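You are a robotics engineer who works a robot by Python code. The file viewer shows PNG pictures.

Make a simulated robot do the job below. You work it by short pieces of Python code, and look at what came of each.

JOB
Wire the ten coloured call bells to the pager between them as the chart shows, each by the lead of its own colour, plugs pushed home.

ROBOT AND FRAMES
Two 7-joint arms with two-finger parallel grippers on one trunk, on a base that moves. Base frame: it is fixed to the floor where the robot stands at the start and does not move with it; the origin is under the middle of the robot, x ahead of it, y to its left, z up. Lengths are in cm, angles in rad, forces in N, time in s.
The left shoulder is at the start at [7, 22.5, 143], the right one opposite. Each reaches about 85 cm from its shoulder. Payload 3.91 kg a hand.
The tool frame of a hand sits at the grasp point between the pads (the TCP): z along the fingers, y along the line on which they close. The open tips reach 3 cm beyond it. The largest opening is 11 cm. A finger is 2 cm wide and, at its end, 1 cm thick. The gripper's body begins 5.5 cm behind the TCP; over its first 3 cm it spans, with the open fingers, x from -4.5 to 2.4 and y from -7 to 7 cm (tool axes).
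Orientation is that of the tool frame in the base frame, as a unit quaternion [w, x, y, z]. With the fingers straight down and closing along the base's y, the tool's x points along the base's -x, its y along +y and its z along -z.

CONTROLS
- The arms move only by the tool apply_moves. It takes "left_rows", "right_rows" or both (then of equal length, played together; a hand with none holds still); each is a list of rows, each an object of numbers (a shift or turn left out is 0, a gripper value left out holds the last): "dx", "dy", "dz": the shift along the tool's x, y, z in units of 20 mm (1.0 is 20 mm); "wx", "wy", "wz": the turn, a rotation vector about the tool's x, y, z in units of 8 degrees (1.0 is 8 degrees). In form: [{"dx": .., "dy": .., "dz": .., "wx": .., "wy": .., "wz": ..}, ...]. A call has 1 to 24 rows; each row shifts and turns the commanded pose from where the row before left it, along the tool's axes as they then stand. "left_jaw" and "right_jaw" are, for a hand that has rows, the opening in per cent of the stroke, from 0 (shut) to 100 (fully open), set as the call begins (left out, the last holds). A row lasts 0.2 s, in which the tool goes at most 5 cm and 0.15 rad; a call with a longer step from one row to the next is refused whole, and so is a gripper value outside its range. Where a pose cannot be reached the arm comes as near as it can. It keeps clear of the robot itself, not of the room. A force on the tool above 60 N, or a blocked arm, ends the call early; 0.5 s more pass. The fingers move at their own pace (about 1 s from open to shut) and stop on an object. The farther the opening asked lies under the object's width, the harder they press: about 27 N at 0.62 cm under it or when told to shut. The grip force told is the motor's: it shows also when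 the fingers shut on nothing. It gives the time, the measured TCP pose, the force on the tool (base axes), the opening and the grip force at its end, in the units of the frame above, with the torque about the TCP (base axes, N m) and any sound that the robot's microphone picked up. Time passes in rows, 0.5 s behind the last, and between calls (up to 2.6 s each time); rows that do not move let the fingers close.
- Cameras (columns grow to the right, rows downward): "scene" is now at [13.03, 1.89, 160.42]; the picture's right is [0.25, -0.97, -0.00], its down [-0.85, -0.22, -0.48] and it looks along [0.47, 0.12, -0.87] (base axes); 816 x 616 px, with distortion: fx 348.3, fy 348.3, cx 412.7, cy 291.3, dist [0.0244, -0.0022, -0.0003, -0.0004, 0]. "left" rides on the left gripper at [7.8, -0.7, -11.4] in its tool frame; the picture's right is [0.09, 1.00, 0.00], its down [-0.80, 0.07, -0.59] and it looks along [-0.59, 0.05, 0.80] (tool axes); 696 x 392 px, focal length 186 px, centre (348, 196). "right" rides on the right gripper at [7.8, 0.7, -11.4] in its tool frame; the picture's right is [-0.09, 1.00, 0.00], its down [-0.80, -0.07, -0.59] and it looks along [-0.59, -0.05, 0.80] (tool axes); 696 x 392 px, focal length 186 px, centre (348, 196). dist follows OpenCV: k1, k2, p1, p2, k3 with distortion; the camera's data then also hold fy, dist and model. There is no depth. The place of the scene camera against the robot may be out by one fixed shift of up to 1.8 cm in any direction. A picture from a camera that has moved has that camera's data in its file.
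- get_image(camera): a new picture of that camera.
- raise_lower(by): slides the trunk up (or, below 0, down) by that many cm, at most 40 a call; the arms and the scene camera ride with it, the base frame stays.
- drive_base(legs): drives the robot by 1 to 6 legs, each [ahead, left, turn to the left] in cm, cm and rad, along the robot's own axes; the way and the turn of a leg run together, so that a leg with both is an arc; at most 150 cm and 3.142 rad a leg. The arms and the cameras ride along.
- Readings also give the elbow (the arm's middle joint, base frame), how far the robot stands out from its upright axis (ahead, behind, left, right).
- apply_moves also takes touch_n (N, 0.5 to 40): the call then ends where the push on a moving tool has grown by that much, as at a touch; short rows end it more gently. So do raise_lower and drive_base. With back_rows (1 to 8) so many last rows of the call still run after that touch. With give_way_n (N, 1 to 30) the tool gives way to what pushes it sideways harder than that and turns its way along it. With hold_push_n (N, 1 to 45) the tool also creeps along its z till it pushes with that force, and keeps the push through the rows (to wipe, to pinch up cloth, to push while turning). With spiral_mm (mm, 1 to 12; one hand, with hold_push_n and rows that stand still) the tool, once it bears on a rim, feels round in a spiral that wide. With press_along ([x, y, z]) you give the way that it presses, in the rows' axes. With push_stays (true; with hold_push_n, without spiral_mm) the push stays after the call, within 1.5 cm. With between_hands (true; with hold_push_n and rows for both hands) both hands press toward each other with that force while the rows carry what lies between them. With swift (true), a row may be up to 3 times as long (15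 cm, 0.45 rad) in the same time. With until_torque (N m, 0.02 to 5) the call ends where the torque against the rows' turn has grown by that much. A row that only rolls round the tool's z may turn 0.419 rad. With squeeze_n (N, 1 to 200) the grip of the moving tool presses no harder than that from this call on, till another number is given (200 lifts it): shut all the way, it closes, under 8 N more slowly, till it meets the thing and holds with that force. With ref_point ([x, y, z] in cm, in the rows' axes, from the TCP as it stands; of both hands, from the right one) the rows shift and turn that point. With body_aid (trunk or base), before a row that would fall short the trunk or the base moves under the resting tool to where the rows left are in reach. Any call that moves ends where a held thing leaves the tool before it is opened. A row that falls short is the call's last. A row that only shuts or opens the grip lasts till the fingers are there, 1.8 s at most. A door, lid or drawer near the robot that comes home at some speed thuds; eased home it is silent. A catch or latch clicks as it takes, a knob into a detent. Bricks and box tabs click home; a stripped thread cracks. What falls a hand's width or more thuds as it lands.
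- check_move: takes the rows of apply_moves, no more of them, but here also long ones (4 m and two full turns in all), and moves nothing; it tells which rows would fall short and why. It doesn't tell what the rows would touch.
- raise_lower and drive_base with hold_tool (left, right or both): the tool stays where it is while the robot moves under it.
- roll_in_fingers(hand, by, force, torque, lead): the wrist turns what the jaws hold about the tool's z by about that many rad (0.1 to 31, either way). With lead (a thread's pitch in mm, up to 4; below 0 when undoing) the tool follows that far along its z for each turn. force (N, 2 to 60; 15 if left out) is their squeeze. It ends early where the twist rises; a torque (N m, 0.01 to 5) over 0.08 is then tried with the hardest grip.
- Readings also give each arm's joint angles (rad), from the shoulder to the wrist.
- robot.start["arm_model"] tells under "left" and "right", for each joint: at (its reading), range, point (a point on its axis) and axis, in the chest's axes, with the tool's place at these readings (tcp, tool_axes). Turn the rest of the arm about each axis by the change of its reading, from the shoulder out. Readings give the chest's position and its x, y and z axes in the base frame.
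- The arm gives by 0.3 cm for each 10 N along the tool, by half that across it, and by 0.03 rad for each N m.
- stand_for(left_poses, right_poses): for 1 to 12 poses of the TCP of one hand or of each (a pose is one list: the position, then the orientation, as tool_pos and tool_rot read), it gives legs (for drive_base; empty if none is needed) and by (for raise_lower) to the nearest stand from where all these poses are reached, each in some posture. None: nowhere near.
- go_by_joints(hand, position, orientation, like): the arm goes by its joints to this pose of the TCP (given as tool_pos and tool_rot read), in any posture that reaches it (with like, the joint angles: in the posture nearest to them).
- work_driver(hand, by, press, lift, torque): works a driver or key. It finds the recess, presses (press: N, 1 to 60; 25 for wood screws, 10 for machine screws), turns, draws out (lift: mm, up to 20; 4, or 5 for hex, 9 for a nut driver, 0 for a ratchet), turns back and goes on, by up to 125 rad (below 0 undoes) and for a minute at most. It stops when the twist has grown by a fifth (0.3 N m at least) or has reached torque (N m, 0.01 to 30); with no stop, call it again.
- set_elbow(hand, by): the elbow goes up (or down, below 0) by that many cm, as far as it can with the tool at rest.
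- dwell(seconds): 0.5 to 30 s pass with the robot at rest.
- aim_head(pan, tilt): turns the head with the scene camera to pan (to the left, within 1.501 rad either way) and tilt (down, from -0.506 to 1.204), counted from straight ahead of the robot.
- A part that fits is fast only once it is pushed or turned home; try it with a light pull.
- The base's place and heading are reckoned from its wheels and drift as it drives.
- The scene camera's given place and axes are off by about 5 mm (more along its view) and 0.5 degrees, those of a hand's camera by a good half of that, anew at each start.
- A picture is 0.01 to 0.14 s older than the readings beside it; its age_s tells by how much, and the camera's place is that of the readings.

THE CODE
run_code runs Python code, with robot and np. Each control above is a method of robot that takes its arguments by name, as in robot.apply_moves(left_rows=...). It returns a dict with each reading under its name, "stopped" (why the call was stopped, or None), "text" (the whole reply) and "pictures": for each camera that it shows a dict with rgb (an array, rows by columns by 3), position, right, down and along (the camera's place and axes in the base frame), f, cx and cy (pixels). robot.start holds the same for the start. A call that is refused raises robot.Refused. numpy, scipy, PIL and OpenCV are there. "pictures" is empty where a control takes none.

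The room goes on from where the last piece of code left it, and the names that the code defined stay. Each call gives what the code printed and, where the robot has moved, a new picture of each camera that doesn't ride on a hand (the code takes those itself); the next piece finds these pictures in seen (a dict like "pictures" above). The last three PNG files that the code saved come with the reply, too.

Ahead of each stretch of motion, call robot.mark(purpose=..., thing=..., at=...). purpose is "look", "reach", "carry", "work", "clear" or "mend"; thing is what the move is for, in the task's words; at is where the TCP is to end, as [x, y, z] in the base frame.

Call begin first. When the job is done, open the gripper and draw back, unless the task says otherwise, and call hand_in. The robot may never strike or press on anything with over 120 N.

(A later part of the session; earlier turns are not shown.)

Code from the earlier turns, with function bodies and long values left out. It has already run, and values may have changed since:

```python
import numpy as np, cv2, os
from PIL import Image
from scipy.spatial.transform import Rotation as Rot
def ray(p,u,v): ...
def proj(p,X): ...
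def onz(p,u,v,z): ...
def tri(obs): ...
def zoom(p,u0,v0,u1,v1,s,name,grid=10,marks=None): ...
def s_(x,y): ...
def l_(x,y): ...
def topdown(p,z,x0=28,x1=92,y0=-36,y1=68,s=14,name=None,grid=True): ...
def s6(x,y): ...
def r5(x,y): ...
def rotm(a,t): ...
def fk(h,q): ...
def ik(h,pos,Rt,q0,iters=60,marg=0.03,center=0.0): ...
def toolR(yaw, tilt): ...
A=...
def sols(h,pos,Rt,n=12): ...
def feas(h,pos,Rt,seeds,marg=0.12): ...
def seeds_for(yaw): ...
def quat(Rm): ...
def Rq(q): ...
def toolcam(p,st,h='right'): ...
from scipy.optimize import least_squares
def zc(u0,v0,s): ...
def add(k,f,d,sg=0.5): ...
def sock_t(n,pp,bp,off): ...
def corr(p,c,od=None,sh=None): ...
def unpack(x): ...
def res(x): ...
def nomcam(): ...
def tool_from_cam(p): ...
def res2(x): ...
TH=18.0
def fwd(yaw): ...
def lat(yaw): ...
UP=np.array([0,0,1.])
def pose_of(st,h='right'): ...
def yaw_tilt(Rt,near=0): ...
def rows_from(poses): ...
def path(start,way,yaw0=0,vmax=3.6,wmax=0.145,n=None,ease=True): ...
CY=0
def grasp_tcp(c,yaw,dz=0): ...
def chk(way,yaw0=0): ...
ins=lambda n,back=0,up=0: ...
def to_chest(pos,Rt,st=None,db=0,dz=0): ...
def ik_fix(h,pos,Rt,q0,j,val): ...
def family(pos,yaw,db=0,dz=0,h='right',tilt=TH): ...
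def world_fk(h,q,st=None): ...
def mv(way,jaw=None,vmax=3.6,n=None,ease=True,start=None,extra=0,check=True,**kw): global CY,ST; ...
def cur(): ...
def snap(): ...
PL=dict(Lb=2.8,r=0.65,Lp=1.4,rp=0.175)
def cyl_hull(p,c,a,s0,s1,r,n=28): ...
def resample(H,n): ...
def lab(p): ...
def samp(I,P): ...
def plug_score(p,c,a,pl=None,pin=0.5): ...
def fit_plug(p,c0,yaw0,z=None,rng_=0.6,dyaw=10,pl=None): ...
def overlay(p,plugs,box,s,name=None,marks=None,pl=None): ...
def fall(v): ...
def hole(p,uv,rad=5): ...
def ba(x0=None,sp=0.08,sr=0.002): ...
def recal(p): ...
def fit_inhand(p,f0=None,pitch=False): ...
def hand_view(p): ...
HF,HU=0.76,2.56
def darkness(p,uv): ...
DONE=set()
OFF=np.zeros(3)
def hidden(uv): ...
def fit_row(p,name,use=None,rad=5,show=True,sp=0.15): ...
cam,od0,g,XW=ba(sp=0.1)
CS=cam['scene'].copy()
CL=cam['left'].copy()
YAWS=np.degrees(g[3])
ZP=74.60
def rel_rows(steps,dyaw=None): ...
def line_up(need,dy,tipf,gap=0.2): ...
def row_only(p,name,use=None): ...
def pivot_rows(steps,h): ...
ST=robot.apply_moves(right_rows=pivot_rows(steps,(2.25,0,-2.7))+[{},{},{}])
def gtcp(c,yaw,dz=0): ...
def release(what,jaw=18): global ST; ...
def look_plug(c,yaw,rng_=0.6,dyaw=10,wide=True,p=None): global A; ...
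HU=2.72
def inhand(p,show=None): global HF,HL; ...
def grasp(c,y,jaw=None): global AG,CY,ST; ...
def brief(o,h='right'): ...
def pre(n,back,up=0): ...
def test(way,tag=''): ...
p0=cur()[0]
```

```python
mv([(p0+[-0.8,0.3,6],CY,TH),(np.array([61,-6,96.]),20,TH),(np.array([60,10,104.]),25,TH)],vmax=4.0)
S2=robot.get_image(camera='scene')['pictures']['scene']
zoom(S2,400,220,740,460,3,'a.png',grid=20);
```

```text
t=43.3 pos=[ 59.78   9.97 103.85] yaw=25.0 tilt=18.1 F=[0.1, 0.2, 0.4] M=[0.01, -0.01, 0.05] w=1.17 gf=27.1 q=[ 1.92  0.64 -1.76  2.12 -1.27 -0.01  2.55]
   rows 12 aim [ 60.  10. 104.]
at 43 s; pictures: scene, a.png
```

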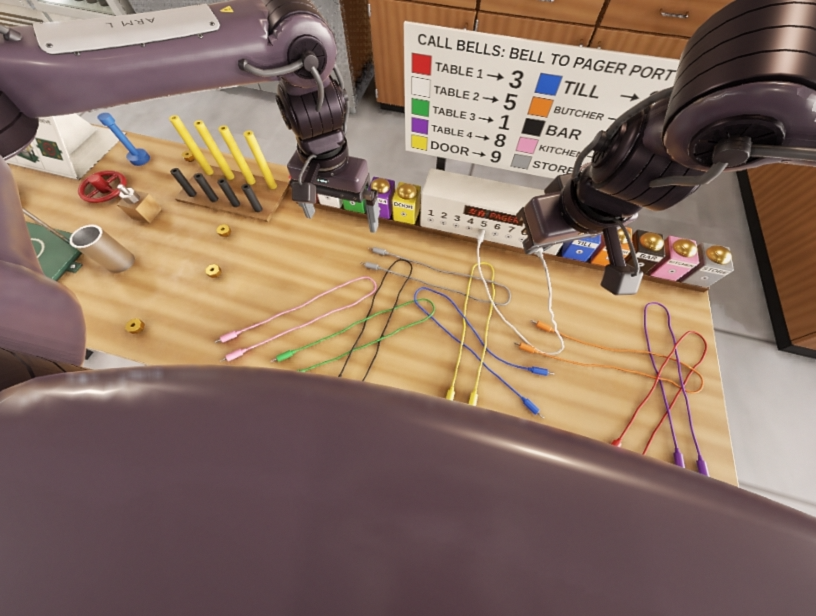

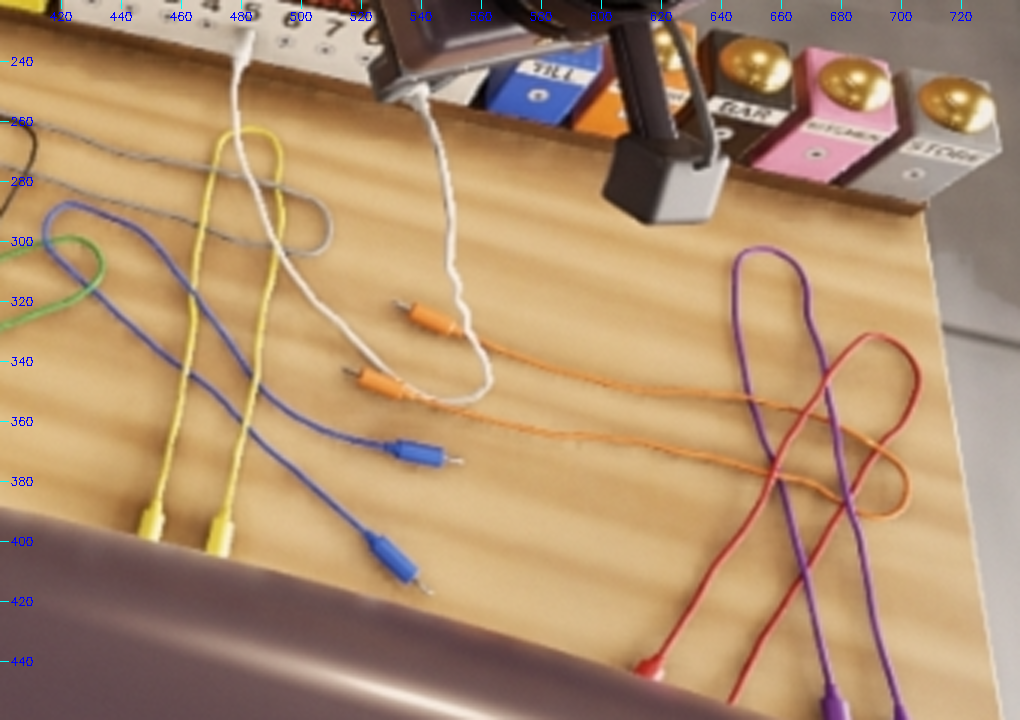

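```python
def drive(left,ahead=0):
    global ST
    ST=robot.drive_base(legs=[[ahead,left,0]]); brief(ST); print('base',ST['robot x, y, heading'],'stopped',ST['stopped'])
def scene(name='b.png',box=(0,100,816,470),s=1.8):
    global SC
    SC=corr(robot.get_image(camera='scene')['pictures']['scene'],CS); zoom(SC,*box,s,name,grid=50); return SC
drive(29)
scene('a.png',(300,150,816,480),2.5)
for n in ('yellow','purple','p1','p3','p8'):
    uv=proj(SC,XW[n]); print(n,uv,hole(SC,uv,4)-uv)
Lc=corr(robot.get_image(camera='left')['pictures']['left'],CL); zoom(Lc,0,0,696,260,1.6,'b.png',grid=50);
```

```text
t=45.3 pos=[ 61.56  40.01 103.89] yaw=24.7 tilt=18.0 F=[0.7, 0.0, -0.7] M=[-0.02, -0.03, -0.01] w=1.17 gf=27.3 q=[ 1.92  0.65 -1.76  2.12 -1.27 -0.01  2.55]
base [17.73, 49.84, -0.071] stopped None
yellow [532.657 240.371] [-1.805 -4.425]
purple [504.462 234.463] [ 0.715 -3.153]
p1 [562.396 246.575] [-2.762  0.561]
p3 [590.54  252.424] [ 3.166 -6.115]
p8 [663.886 267.567] [-3.044  0.129]
at 46 s; pictures: scene, a.png, b.png
```

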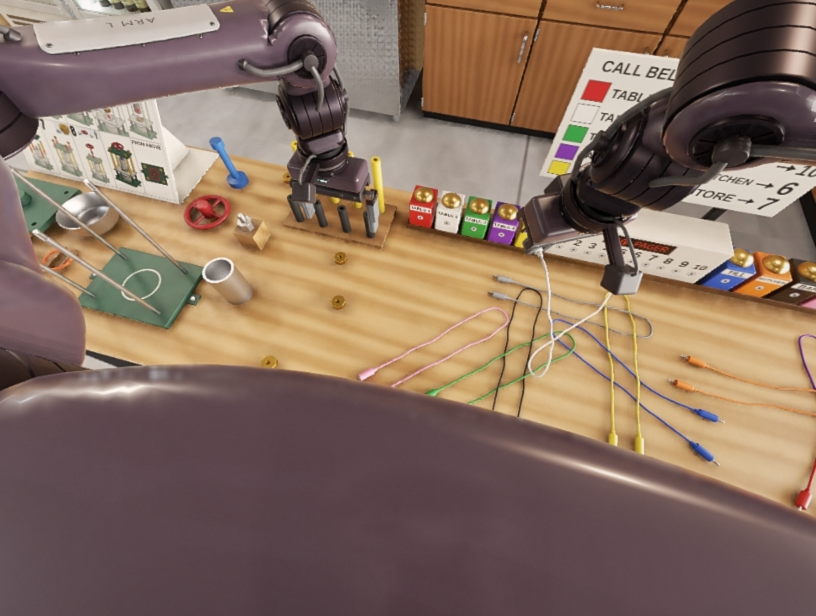

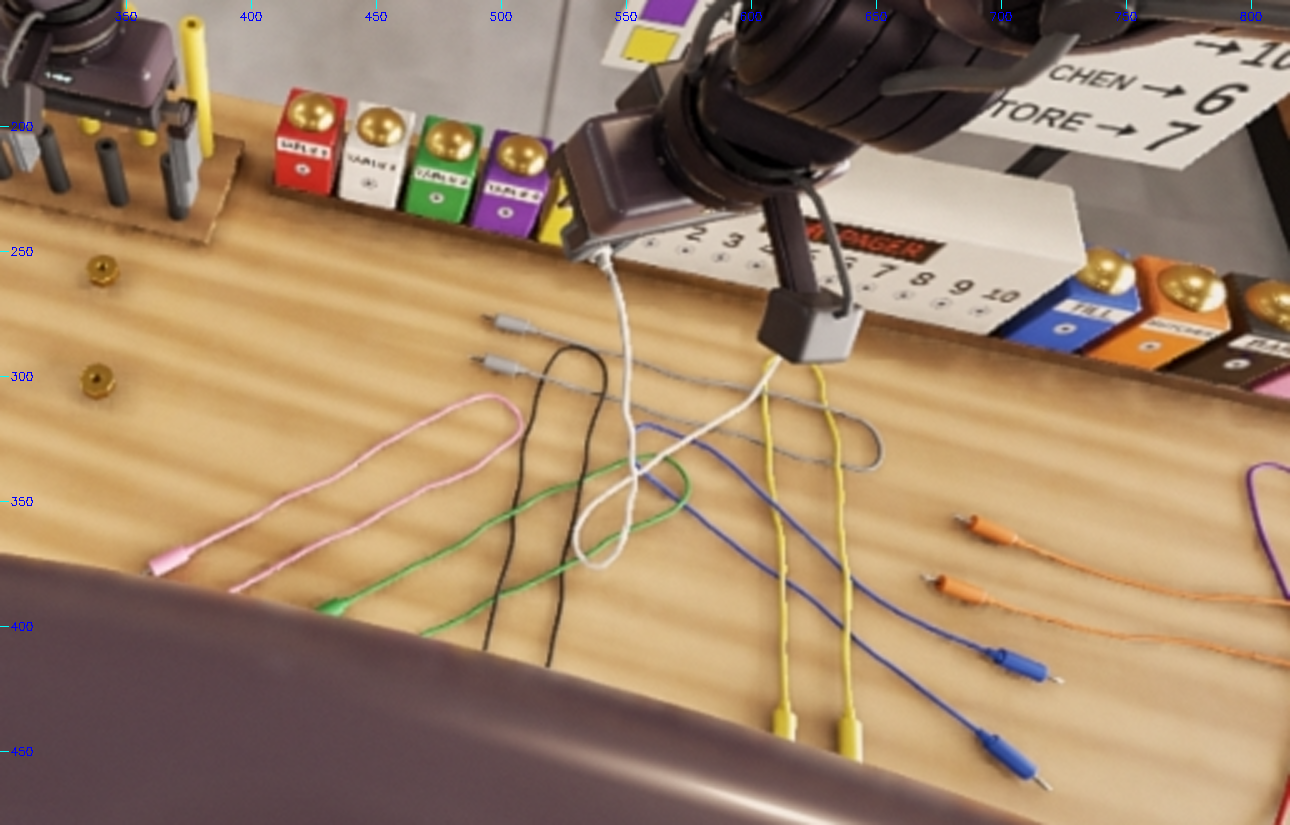

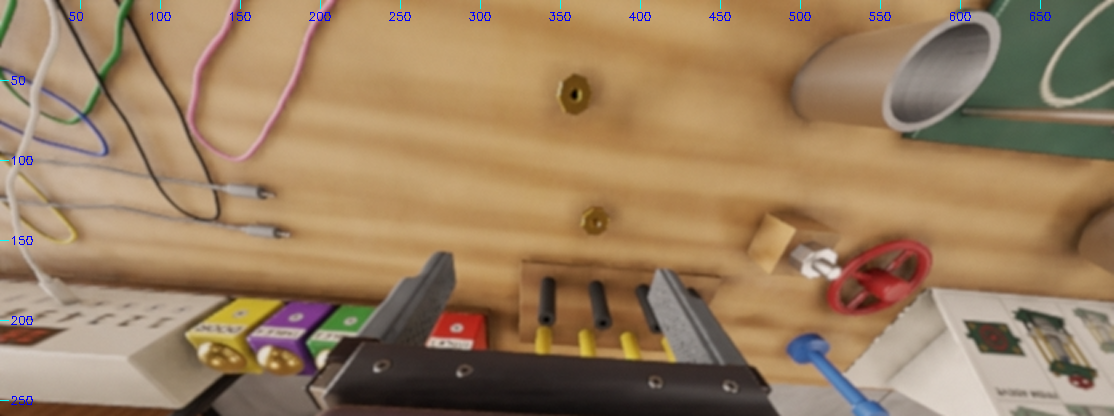

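```python
def reloc(p,obs):
    """shift the map so that it fits seen sockets (obs: name -> pixel)"""
    global YAWS
    ns=list(obs); X=np.array([XW[n] for n in ns]); B=np.array([obs[n] for n in ns]); c0=X.mean(0)
    f=lambda v,X:Rot.from_rotvec([0,0,v[2]]).apply(X-c0)+c0+[v[0],v[1],0]
    s=least_squares(lambda v:np.r_[np.ravel(proj(p,f(v,X))-B)/0.5,v[2]/0.004],np.zeros(3),loss='soft_l1')
    print('map shift',s.x,'res',np.abs(s.fun[:-1]).max().round(1)*0.5)
    for n in XW: XW[n]=f(s.x,XW[n])
    YAWS+=np.degrees(s.x[2])
z_=zc(300,150,2.5)
reloc(SC,{n:z_(*v) for n,v in dict(red=(302,169),white=(369,183),green=(436,198),purple=(505,212),p2=(685,250),p3=(720,257),p9=(942,303),p10=(979,311),blue=(1065,329),orange=(1149,346),black=(1236,363)).items()})
def look_sock(name,rad=6):
    global A,NEED,DY
    A=snap(); a=inhand(A); Xh,DY,B=fit_row(A,name,rad=rad)
    NEED=Xh-np.array([HF+PL['Lb']/2+PL['Lp'],0,-HU]); print('need',NEED,'yaw',round(DY,2))
    a=zoom(A,300,135,410,222,5,None,marks=B); b=zoom(A,60,0,640,240,1.8,None,grid=50); hh=min(a.shape[0],b.shape[0])
    Image.fromarray(np.hstack([a[:hh],b[:hh]])).save('a.png')
mv([(np.array([62,50,96.]),18,TH),(np.array([70,54,87.5]),4,TH),(pre('white',3.0,1.8),YAWS,TH),(pre('white',1.3),YAWS,TH)])
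look_sock('white')
```

```text
map shift [-0.157  0.611 -0.   ] res 0.35
t=49.1 pos=[77.95 53.97 81.54] yaw=-4.4 tilt=18.2 F=[-0.3, -0.6, 0.0] M=[0.02, 0.01, 0.01] w=1.17 gf=26.6 q=[ 1.36 -0.24 -1.93  0.71 -1.04 -0.17  2.57]
   rows 11 aim [77.72 54.17 81.52]
in hand [ 1.2   -0.017 -2.72 ] -0.7 3.42
holes {'red': 0.1, 'white': 0.1, 'green': 0.0, 'purple': 0.1, 'yellow': 0.0, 'p1': 0.0, 'p2': 0.0}
hole in hand frame [ 4.86   0.186 -2.74 ] shift from map [-0.047  0.082  0.005  0.    -0.   ] row yaw 0.24
need [ 1.01   0.186 -0.02 ] yaw 0.24
at 49 s; pictures: scene, a.png
```

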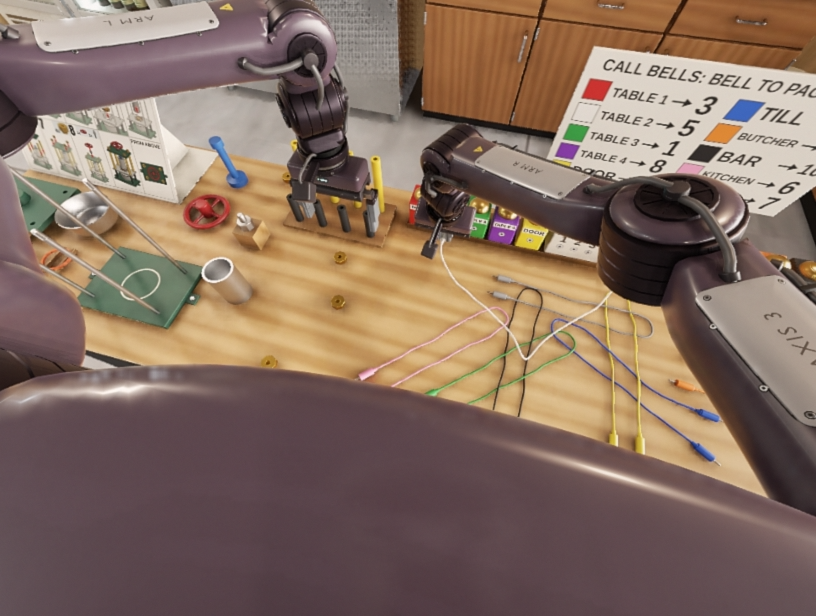

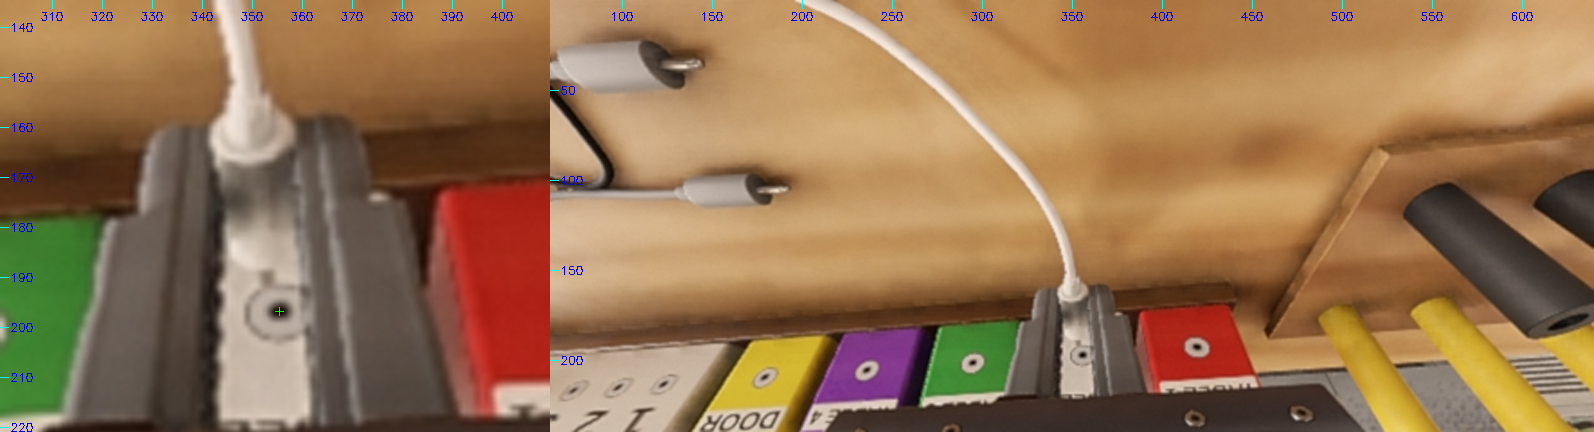

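```python
def enter(name,depth=0.6,guard=7):
    global ST,P_IN
    tipf=HF+PL['Lb']/2+PL['Lp']; l=NEED[1]-tipf*np.radians(DY); u=NEED[2]; f=NEED[0]
    steps=[((f-0.3)*0.5,l*0.8,u*0.8,DY*0.8),(f-0.3,l,u,DY),(f-0.1,l,u,DY)]+[(f+d,l,u,DY) for d in np.arange(0.15,depth+0.01,0.15)]
    ST=robot.apply_moves(right_rows=rel_rows(steps)+[{},{}],touch_n=guard); brief(ST)
def state(name,show='a.png'):
    global A
    A=snap(); Xh=row_only(A,name); H=hand_view(A); c,y,s=fit_plug(H,(HF,0),0,z=-HU,rng_=0.2,dyaw=0)
    gap=Xh[0]-c[0]-1.35+(Xh[2]+HU)*1.1
    print('socket',Xh,'plug',c,'gap %.2f'%gap)
    if show: zoom(A,300,135,410,222,5,show)
    return gap
robot.mark(purpose='work',thing='push white plug home in the white bell',at=pre('white',-1.3).tolist())
enter('white'); state('white')
```

```text
t=51.1 pos=[79.25 54.13 81.42] yaw=-4.1 tilt=18.0 F=[-2.74, -1.89, 0.65] M=[-0.03, 0.06, -0.07] w=1.17 gf=26.3 q=[ 1.34 -0.31 -1.95  0.54 -1.03 -0.11  2.49]
holes {'red': 0.0, 'green': 0.0, 'purple': 0.0, 'yellow': 0.0, 'p1': 0.0} shift [-0.137  0.068 -0.079  0.001  0.   ]
socket [ 3.479 -0.002 -2.694] plug [ 1.211 -0.021 -2.72 ] gap 0.95
at 51 s; pictures: scene, a.png
```

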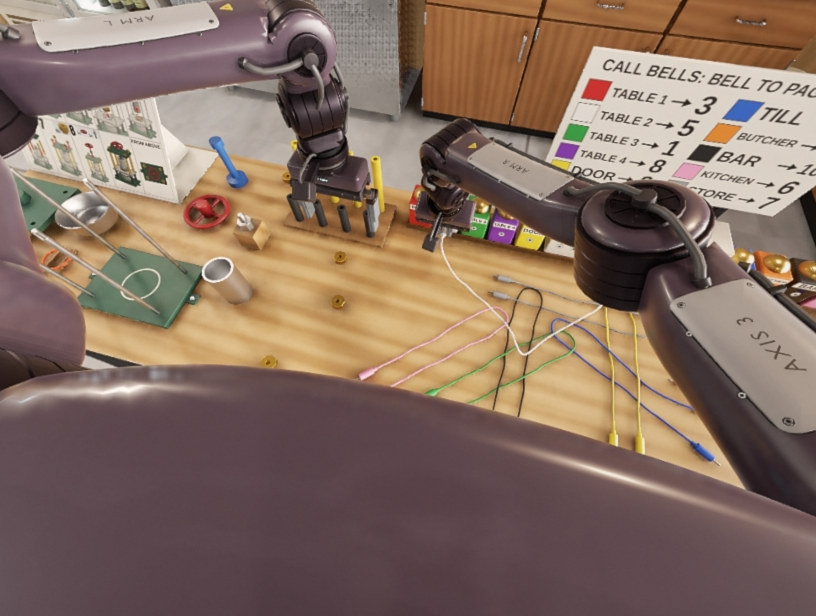

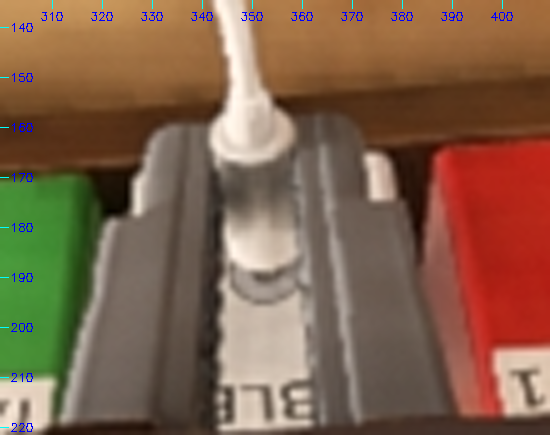

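```python
def push(gap,over=0.55,guard=22):
    global ST
    tot=gap+over; n=int(np.ceil(tot/0.22))
    rows=rel_rows([(tot*(i+1)/n,0,0) for i in range(n)])+[{},{}]
    ck=robot.check_move(right_rows=rows)
    if 'every row' not in ck['text']: print(ck['text']); raise RuntimeError('short')
    ST=robot.apply_moves(right_rows=rows,touch_n=guard); brief(ST); return 'snap' in ST['text']
def axial():
    return float(np.array(ST.get('right_mean force',ST['right_contact_force']))@fwd(YAWS))
def pull(name,want=3.5):
    global ST
    robot.mark(purpose='work',thing='light pull on the plug',at=cur()[0].tolist())
    d=(want-axial())/25.
    ST=robot.apply_moves(right_rows=rel_rows([(-d*0.55,0,0),(-d*0.9,0,0),(-d,0,0)])+[{},{}]); brief(ST); print('pull %.1f N'%axial())
    return state(name)
snapd=push(0.95); gp=state('white')
if snapd and gp<0.12: pull('white')
```

```text
t=54.6 pos=[80.38 54.   81.5 ] yaw=-4.0 tilt=17.5 F=[-16.29, -2.68, 3.11] M=[-0.08, 0.23, -0.06] w=1.17 gf=27.0 q=[ 0.96 -0.23 -0.86  0.57 -0.76 -1.06  1.51]
   >> heard: snap
holes {'red': 0.0, 'green': 0.0, 'purple': 0.0, 'yellow': 0.0, 'p1': 0.0} shift [ 0.008  0.009 -0.02   0.    -0.001]
socket [ 2.527  0.003 -2.701] plug [ 1.204 -0.025 -2.72 ] gap -0.01
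t=55.7 pos=[80.35 54.01 81.46] yaw=-4.0 tilt=18.1 F=[0.08, -1.59, 0.48] M=[-0.03, -0.04, -0.06] w=1.17 gf=27.4 q=[ 0.94 -0.21 -0.87  0.63 -0.77 -1.07  1.54]
pull 0.2 N
holes {'red': 0.0, 'green': 0.0, 'purple': 0.0, 'yellow': 0.0, 'p1': 0.0} shift [-0.008  0.022 -0.    -0.001 -0.   ]
socket [ 2.527  0.    -2.695] plug [ 1.199 -0.018 -2.72 ] gap 0.01
at 56 s; pictures: scene, a.png
```

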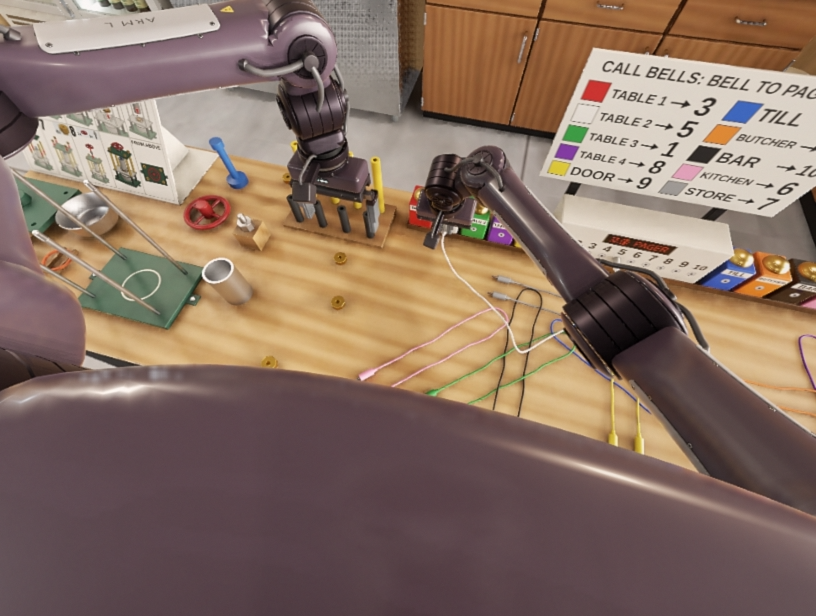

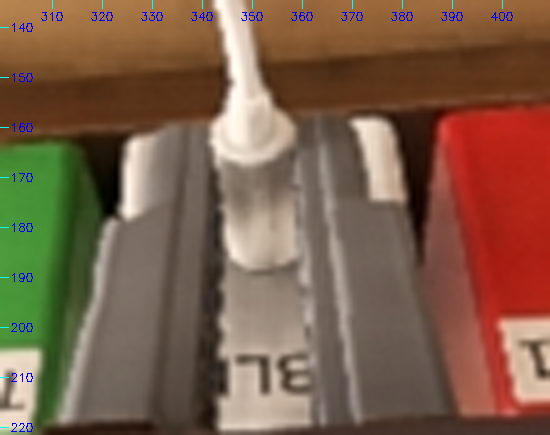

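```python
def pull(name,want=4.0):
    global ST
    robot.mark(purpose='work',thing='light pull on the plug',at=cur()[0].tolist())
    d=(want-axial())/22.5
    st=[(-d*0.55,0,0),(-d*0.9,0,0),(-d,0,0)] if d>0.35 else [(-d,0,0)]
    ST=robot.apply_moves(right_rows=rel_rows(st)+[{},{}]); brief(ST); print('pull %.1f N'%axial())
    return state(name)
gp=pull('white')
assert gp<0.12 and axial()>2
DONE.add('white'); release('white plug in the white bell')
c,y=XW['Qgy1'],86
robot.mark(purpose='reach',thing='grey lead, first plug',at=gtcp(c,y).tolist())
p0=cur()[0]
mv([(p0+UP*3.5-fwd(YAWS)*1.5,YAWS,TH),(np.array([73.5,48,87.]),30,TH),(gtcp(c,y,5.5)+[-0.5,0,0],y,TH)],jaw=22)
c,y=look_plug(c,y)
```

```text
t=56.4 pos=[80.34 54.02 81.45] yaw=-4.2 tilt=18.4 F=[6.25, -2.81, -0.03] M=[-0.07, -0.14, -0.07] w=1.17 gf=27.1 q=[ 0.94 -0.2  -0.88  0.65 -0.77 -1.07  1.55]
pull 6.4 N
holes {'red': 0.0, 'green': 0.0, 'purple': 0.0, 'yellow': 0.0, 'p1': 0.0} shift [-0.079  0.008 -0.016 -0.    -0.   ]
socket [ 2.526 -0.005 -2.689] plug [ 1.201 -0.019 -2.72 ] gap 0.01
t=58.0 pos=[80.31 54.   81.39] yaw=-4.2 tilt=18.4 F=[0.07, -0.21, 0.43] M=[-0.02, 0.0, 0.0] w=2.01 gf=0.1 q=[ 0.94 -0.21 -0.87  0.64 -0.77 -1.07  1.54]
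t=61.9 pos=[72.31 38.32 82.93] yaw=86.4 tilt=18.6 F=[0.8, 0.4, -0.5] M=[0.0, 0.0, 0.0] w=2.48 gf=0.0 q=[ 0.99  0.4  -1.07  1.12 -1.36 -0.3   0.49]
   rows 14 aim [72.49 38.19 82.7 ]
plug [72.96  39.157 74.6  ] 83.3 score 4.03
at 62 s; pictures: scene, a.png
```

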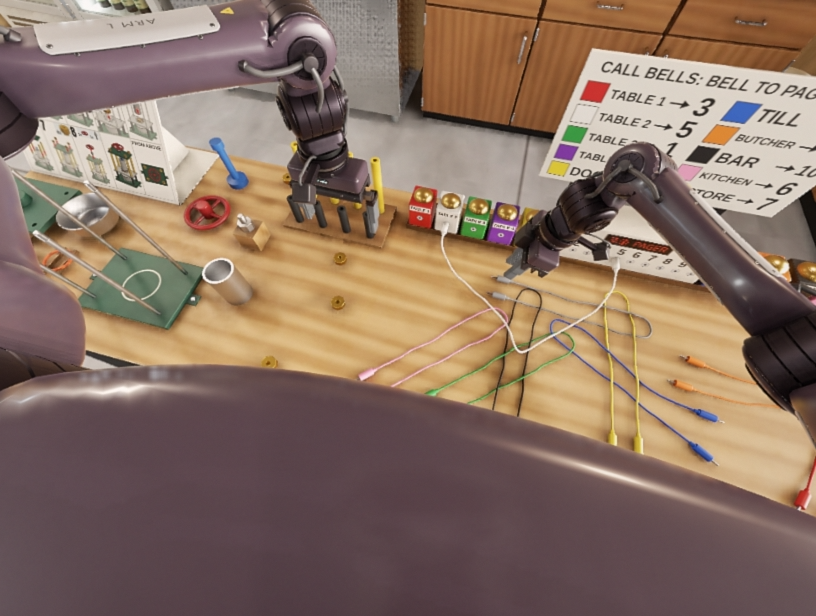

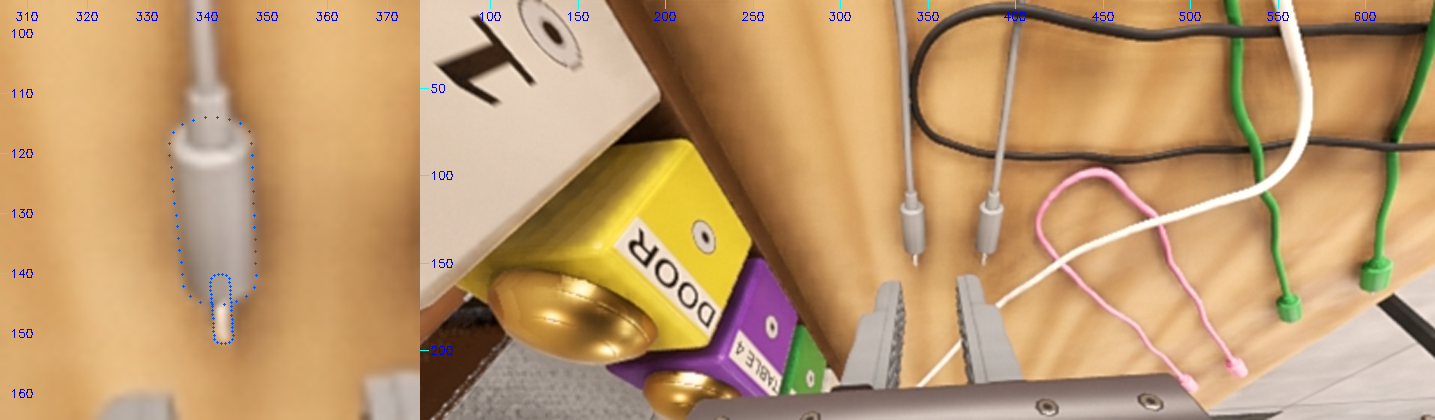

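```python
grasp(c,y)
g_img=np.array(Image.open('a.png')); Image.fromarray(g_img).save('b.png')
assert 1.05<ST['right_width']<1.3
robot.mark(purpose='carry',thing='grey plug to pager port 7',at=pre('p7',-1.3).tolist())
p0=cur()[0]
mv([(p0+[-0.7,-0.7,5],CY-5,TH),(np.array([68,24,90.]),40,TH),(pre('p7',4.0,4.0),YAWS+3,TH),(pre('p7',1.3),YAWS,TH)])
look_sock('p7')
```

```text
t=65.5 pos=[72.9  37.78 77.23] yaw=83.2 tilt=18.0 F=[1.2, 0.0, -0.6] M=[0.04, 0.0, -0.03] w=2.48 gf=0.0 q=[ 0.94  0.35 -1.12  0.97 -1.21 -0.3   0.4 ]
   >> stopped in row 11 (right hand): the force on the tool changed by as much as was asked; the commanded pose now lies on the row's line, as far along as 
z 77.13 between fingers [ 1.233  0.143 -2.6  ] -0.4 3.73
t=66.3 pos=[72.83 37.88 77.18] yaw=83.2 tilt=18.0 F=[0.23, 0.03, 0.12] M=[0.0, 0.01, 0.01] w=1.17 gf=26.9 q=[ 0.94  0.35 -1.12  0.97 -1.21 -0.3   0.4 ]
in hand [ 1.355  0.044 -2.72 ] 0.1 3.21
t=70.3 pos=[74.61 11.14 81.59] yaw=-3.9 tilt=17.7 F=[-0.7, 0.7, 0.5] M=[-0.02, 0.01, -0.01] w=1.17 gf=27.7 q=[ 0.92  0.87 -1.08  1.24 -1.06 -0.42  1.67]
   rows 14 aim [74.4  10.93 81.52]
in hand [ 1.355 -0.017 -2.72 ] -0.4 3.37
holes {'yellow': 0.1, 'p1': 0.1, 'p2': 0.0, 'p3': 0.0, 'p4': 0.0, 'p7': 0.0, 'p9': 0.0, 'p10': 0.1, 'blue': 0.1, 'orange': 0.1, 'black': 0.2}
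hole in hand frame [ 5.116 -0.166 -2.729] shift from map [-0.038  0.039  0.018 -0.001 -0.001] row yaw -0.16
need [ 1.111 -0.166 -0.009] yaw -0.16
at 70 s; pictures: scene, b.png, a.png
```

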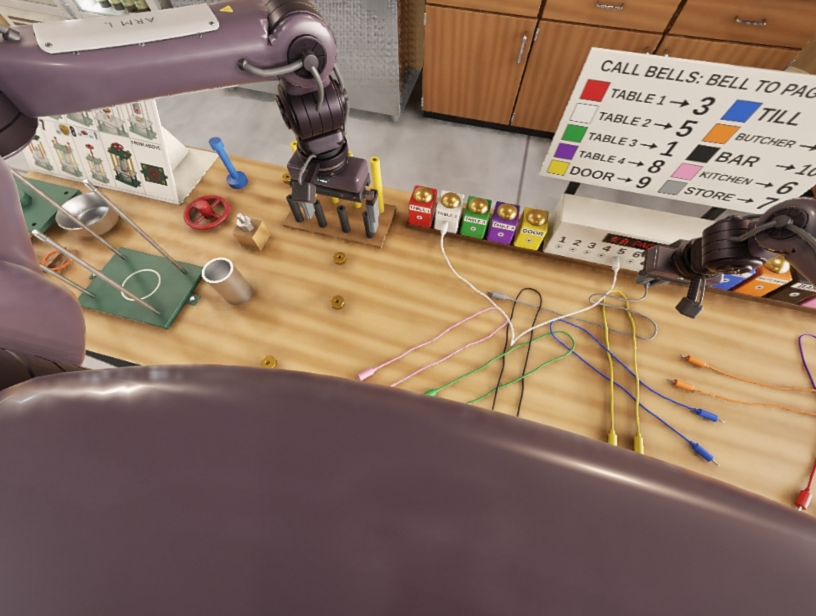

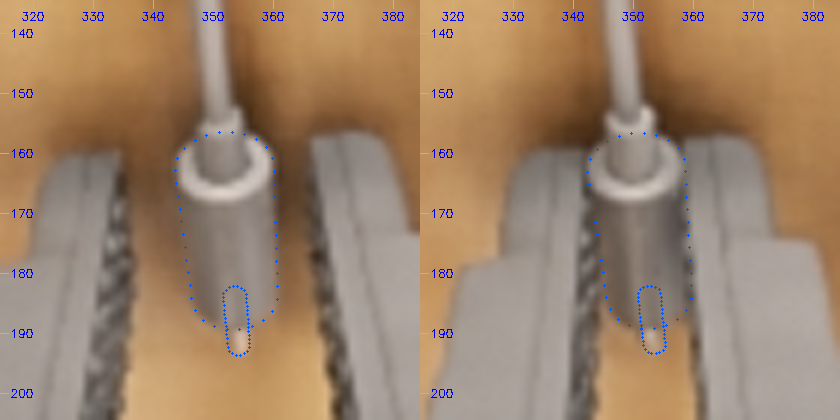

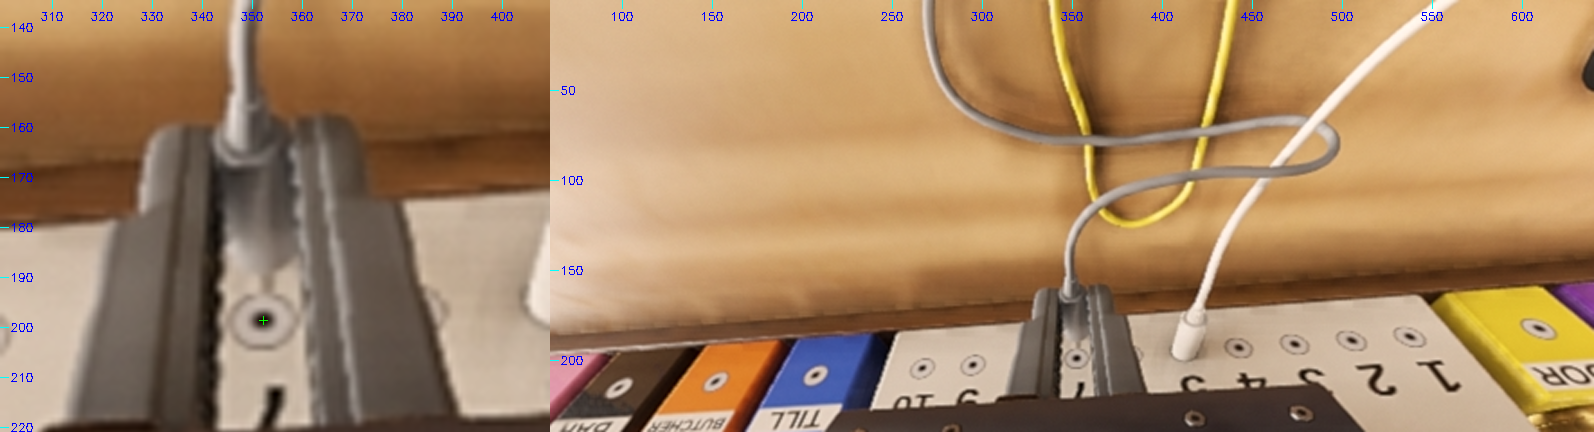

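```python
def pull(name,want=3.5):
    global ST
    robot.mark(purpose='work',thing='light pull on the plug',at=cur()[0].tolist())
    d=(want-axial())/22.0
    st=[(-d*0.55,0,0),(-d*0.9,0,0),(-d,0,0)] if d>0.35 else [(-d*0.7,0,0)]
    ST=robot.apply_moves(right_rows=rel_rows(st)+[{},{}]); brief(ST); print('pull %.1f N'%axial())
    return state(name)
def insert(name,what):
    robot.mark(purpose='work',thing='push '+what+' home',at=pre(name,-1.3).tolist())
    enter(name,depth=0.75); gp=state(name)
    if gp>1.1: raise RuntimeError('on the rim')
    sn=push(gp,over=0.5); gp=state(name)
    if not(sn and gp<0.12): raise RuntimeError('not home')
    gp=pull(name)
    if axial()<1.5 and gp<0.12: gp=pull(name)
    if gp>0.12 or axial()<1.5: raise RuntimeError('pull check failed')
    DONE.add(name); print('HOME',name)
insert('p7','grey plug in pager port 7')
scene('b.png',(420,230,700,400),4);
```

```text
t=72.5 pos=[76.03 10.79 81.6 ] yaw=-3.9 tilt=17.5 F=[-4.31, 0.23, 0.7] M=[0.03, 0.08, 0.0] w=1.17 gf=27.0 q=[ 0.95  0.82 -1.09  1.14 -1.06 -0.41  1.63]
holes {'p1': 0.0, 'p2': 0.0, 'p3': 0.1, 'p4': 0.0, 'p9': 0.0, 'p10': 0.0, 'blue': 0.0, 'orange': 0.1} shift [-0.052  0.06  -0.008 -0.002  0.001]
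socket [ 3.581  0.017 -2.674] plug [ 1.346 -0.022 -2.72 ] gap 0.94
t=74.5 pos=[77.28 10.7  81.59] yaw=-3.8 tilt=17.0 F=[-13.95, 1.04, 3.12] M=[0.07, 0.17, -0.01] w=1.17 gf=26.8 q=[ 0.98  0.77 -1.09  1.06 -1.07 -0.4   1.59]
   >> heard: snap
holes {'p1': 0.0, 'p2': 0.0, 'p3': 0.0, 'p4': 0.0, 'p9': 0.0, 'p10': 0.0, 'blue': 0.1, 'orange': 0.0} shift [ 0.066  0.014  0.054  0.001 -0.001]
socket [ 2.665  0.016 -2.688] plug [ 1.358 -0.027 -2.72 ] gap -0.01
t=75.6 pos=[77.24 10.71 81.54] yaw=-4.1 tilt=18.0 F=[1.34, -0.57, -0.09] M=[0.01, -0.05, -0.01] w=1.17 gf=26.8 q=[ 0.96  0.8  -1.08  1.11 -1.05 -0.41  1.61]
pull 1.4 N
holes {'p1': 0.0, 'p2': 0.1, 'p3': 0.0, 'p4': 0.0, 'p9': 0.0, 'p10': 0.0, 'blue': 0.0, 'orange': 0.0} shift [0.066 0.104 0.006 0.001 0.   ]
socket [ 2.663  0.013 -2.678] plug [ 1.36  -0.024 -2.72 ] gap 0.00
t=76.3 pos=[77.16 10.71 81.57] yaw=-4.0 tilt=18.0 F=[3.25, -0.14, -0.82] M=[-0.02, -0.04, 0.02] w=1.17 gf=26.5 q=[ 0.96  0.8  -1.08  1.11 -1.05 -0.41  1.61]
pull 3.3 N
holes {'p1': 0.0, 'p2': 0.0, 'p3': 0.0, 'p4': 0.0, 'p9': 0.0, 'p10': 0.0, 'blue': 0.1, 'orange': 0.0} shift [0.025 0.099 0.021 0.001 0.   ]
socket [ 2.664  0.013 -2.677] plug [ 1.347 -0.024 -2.72 ] gap 0.01
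HOME p7
at 76 s; pictures: scene, a.png, b.png
```

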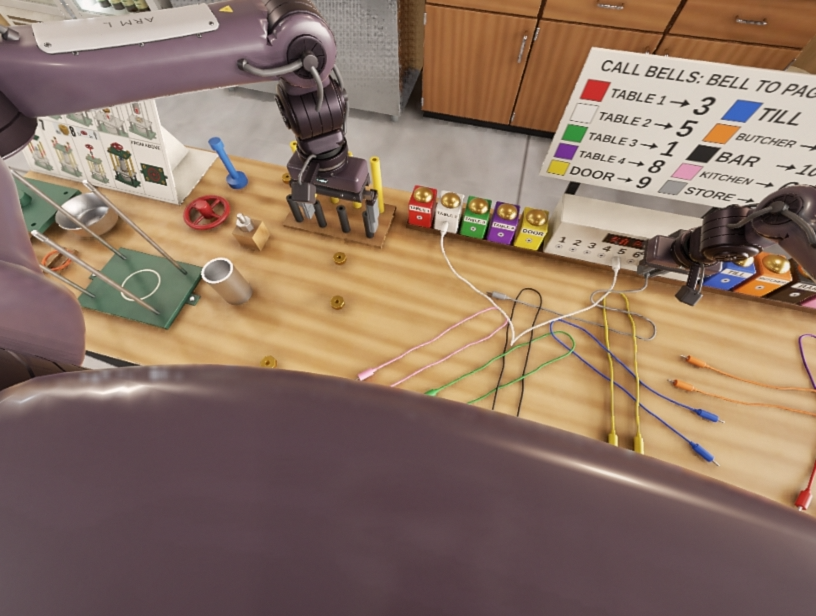

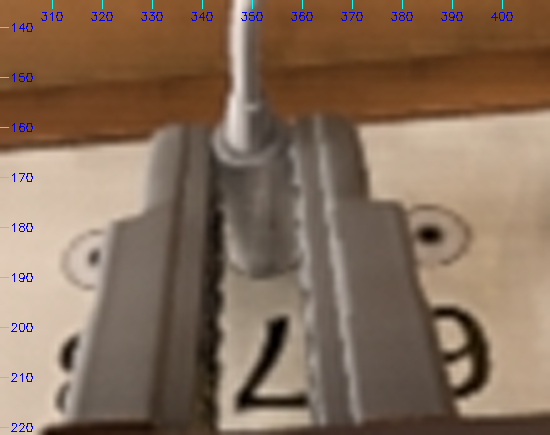

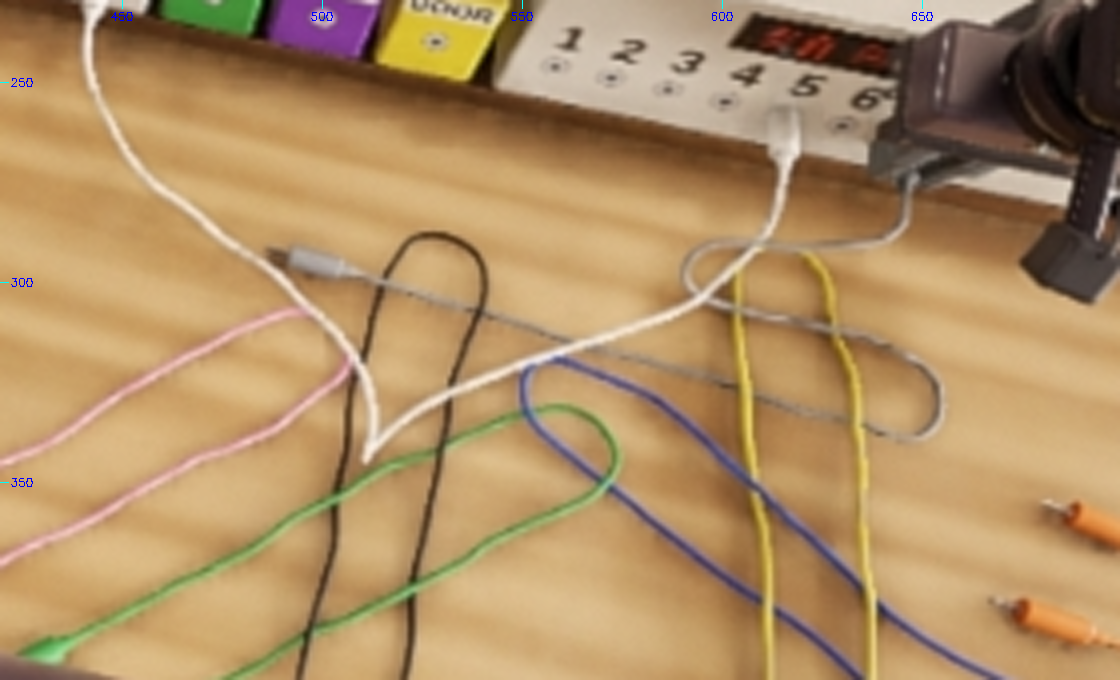

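```python
release('grey plug in port 7')
c,y=XW['Qgy2'],84
robot.mark(purpose='reach',thing='grey lead, second plug',at=gtcp(c,y).tolist())
p0=cur()[0]
mv([(p0+UP*3.5-fwd(YAWS)*1.5,YAWS,TH),(np.array([71,24,87.]),40,TH),(gtcp(c,y,4.5),y,TH)])
c,y=look_plug(c,y)
def plan_view(p,c,y,op,name='b.png',z=None):
    s=50; x0,x1,y0,y1=c[0]-5,c[0]+5,c[1]-5,c[1]+5
    im=topdown(p,(ZP-0.45) if z is None else z,x0,x1,y0,y1,s=s); t=gtcp(c,y)
    for sg in (1,-1):
        q=[t+fwd(y)*f+lat(y)*sg*l for f,l in ((-0.1,op/2),(1.85,op/2),(1.85,op/2+1),(-0.1,op/2+1))]
        cv2.polylines(im,[np.array([[(y1-a[1])*s,(x1-a[0])*s] for a in q],np.int32)],True,(0,0,255),1)
    Image.fromarray(im).save(name)
plan_view(A,c,y,2.0)
```

```text
t=77.4 pos=[76.88 10.69 81.42] yaw=-4.0 tilt=18.0 F=[2.03, -0.34, -0.62] M=[0.0, 0.03, 0.02] w=1.96 gf=0.1 q=[ 0.96  0.8  -1.08  1.11 -1.05 -0.41  1.61]
t=81.0 pos=[68.68 38.73 81.89] yaw=83.8 tilt=18.0 F=[0.1, 0.7, 0.0] M=[0.03, 0.01, -0.03] w=1.96 gf=0.0 q=[ 1.02  0.53 -1.28  1.36 -1.23 -0.22  0.7 ]
   rows 13 aim [68.59 38.68 81.7 ]
plug [68.626 39.816 74.6  ] 83.3 score 4.04
at 81 s; pictures: scene, a.png, b.png
```

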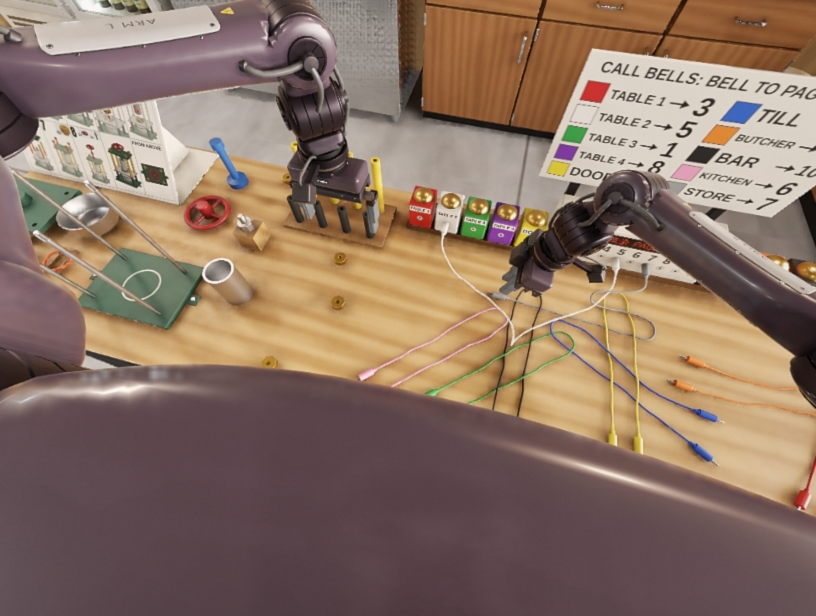

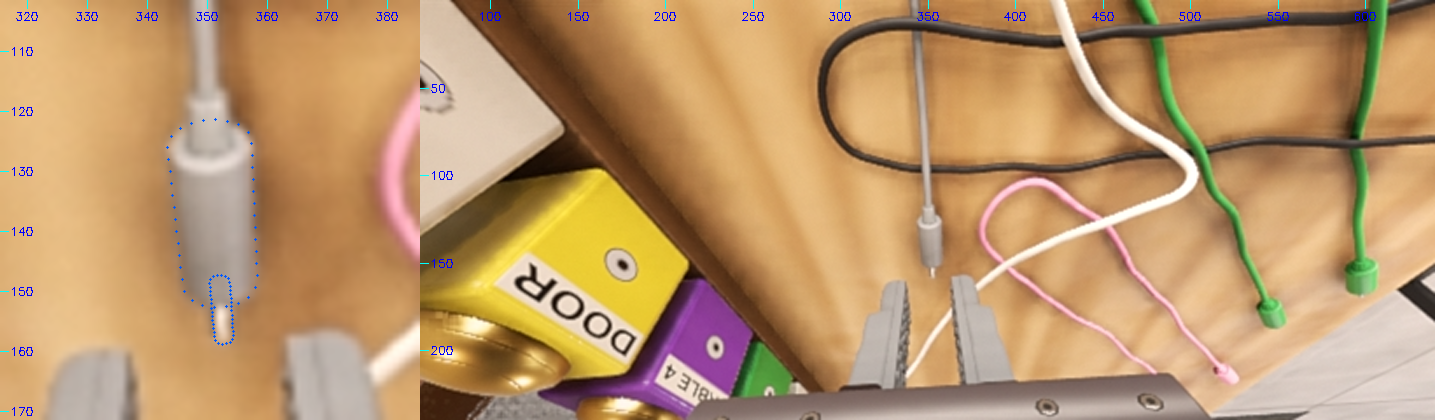

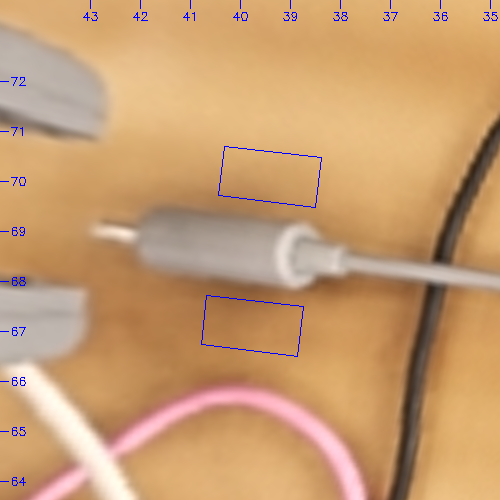

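```python
grasp(c,y)
Image.open('a.png').save('b.png')
assert 1.05<ST['right_width']<1.3
robot.mark(purpose='carry',thing='grey plug to the grey bell (STORE)',at=pre('grey',-1.3).tolist())
p0=cur()[0]
mv([(p0+[0.3,-1.2,5],CY-3,TH),(np.array([70,29,92.]),50,TH),(np.array([71,16,97.]),10,TH)],vmax=4.0)
drive(-30)
scene('a.png',(380,150,816,440),3);
```

```text
t=84.2 pos=[68.67 38.91 77.09] yaw=83.4 tilt=18.0 F=[-0.1, -0.1, 0.5] M=[0.01, 0.0, -0.01] w=1.96 gf=0.1 q=[ 0.97  0.48 -1.32  1.25 -1.13 -0.23  0.61]
   >> stopped in row 10 (right hand): the force on the tool changed by as much as was asked; the commanded pose now lies on the row's line, as far along as 
z 77.11 between fingers [ 1.04   0.169 -2.6  ] -1.1 3.8
t=85.0 pos=[68.61 38.84 77.23] yaw=83.4 tilt=18.1 F=[-0.33, -0.05, 0.32] M=[0.03, 0.0, 0.01] w=1.17 gf=27.4 q=[ 0.97  0.48 -1.32  1.25 -1.13 -0.23  0.61]
in hand [ 1.184  0.046 -2.72 ] 0.5 3.22
t=88.4 pos=[70.98 15.92 96.88] yaw=10.1 tilt=17.9 F=[0.4, 0.0, -0.7] M=[0.05, -0.01, -0.01] w=1.17 gf=26.9 q=[ 1.35  1.06 -1.32  1.67 -1.33 -0.21  1.88]
   rows 12 aim [71. 16. 97.]
t=91.1 pos=[ 68.79 -14.61  97.03] yaw=9.8 tilt=17.9 F=[0.5, 0.2, -0.1] M=[0.05, -0.01, -0.02] w=1.17 gf=26.9 q=[ 1.35  1.06 -1.32  1.67 -1.33 -0.21  1.88]
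base [15.82, 19.4, -0.077] stopped None
at 91 s; pictures: scene, b.png, a.png
```

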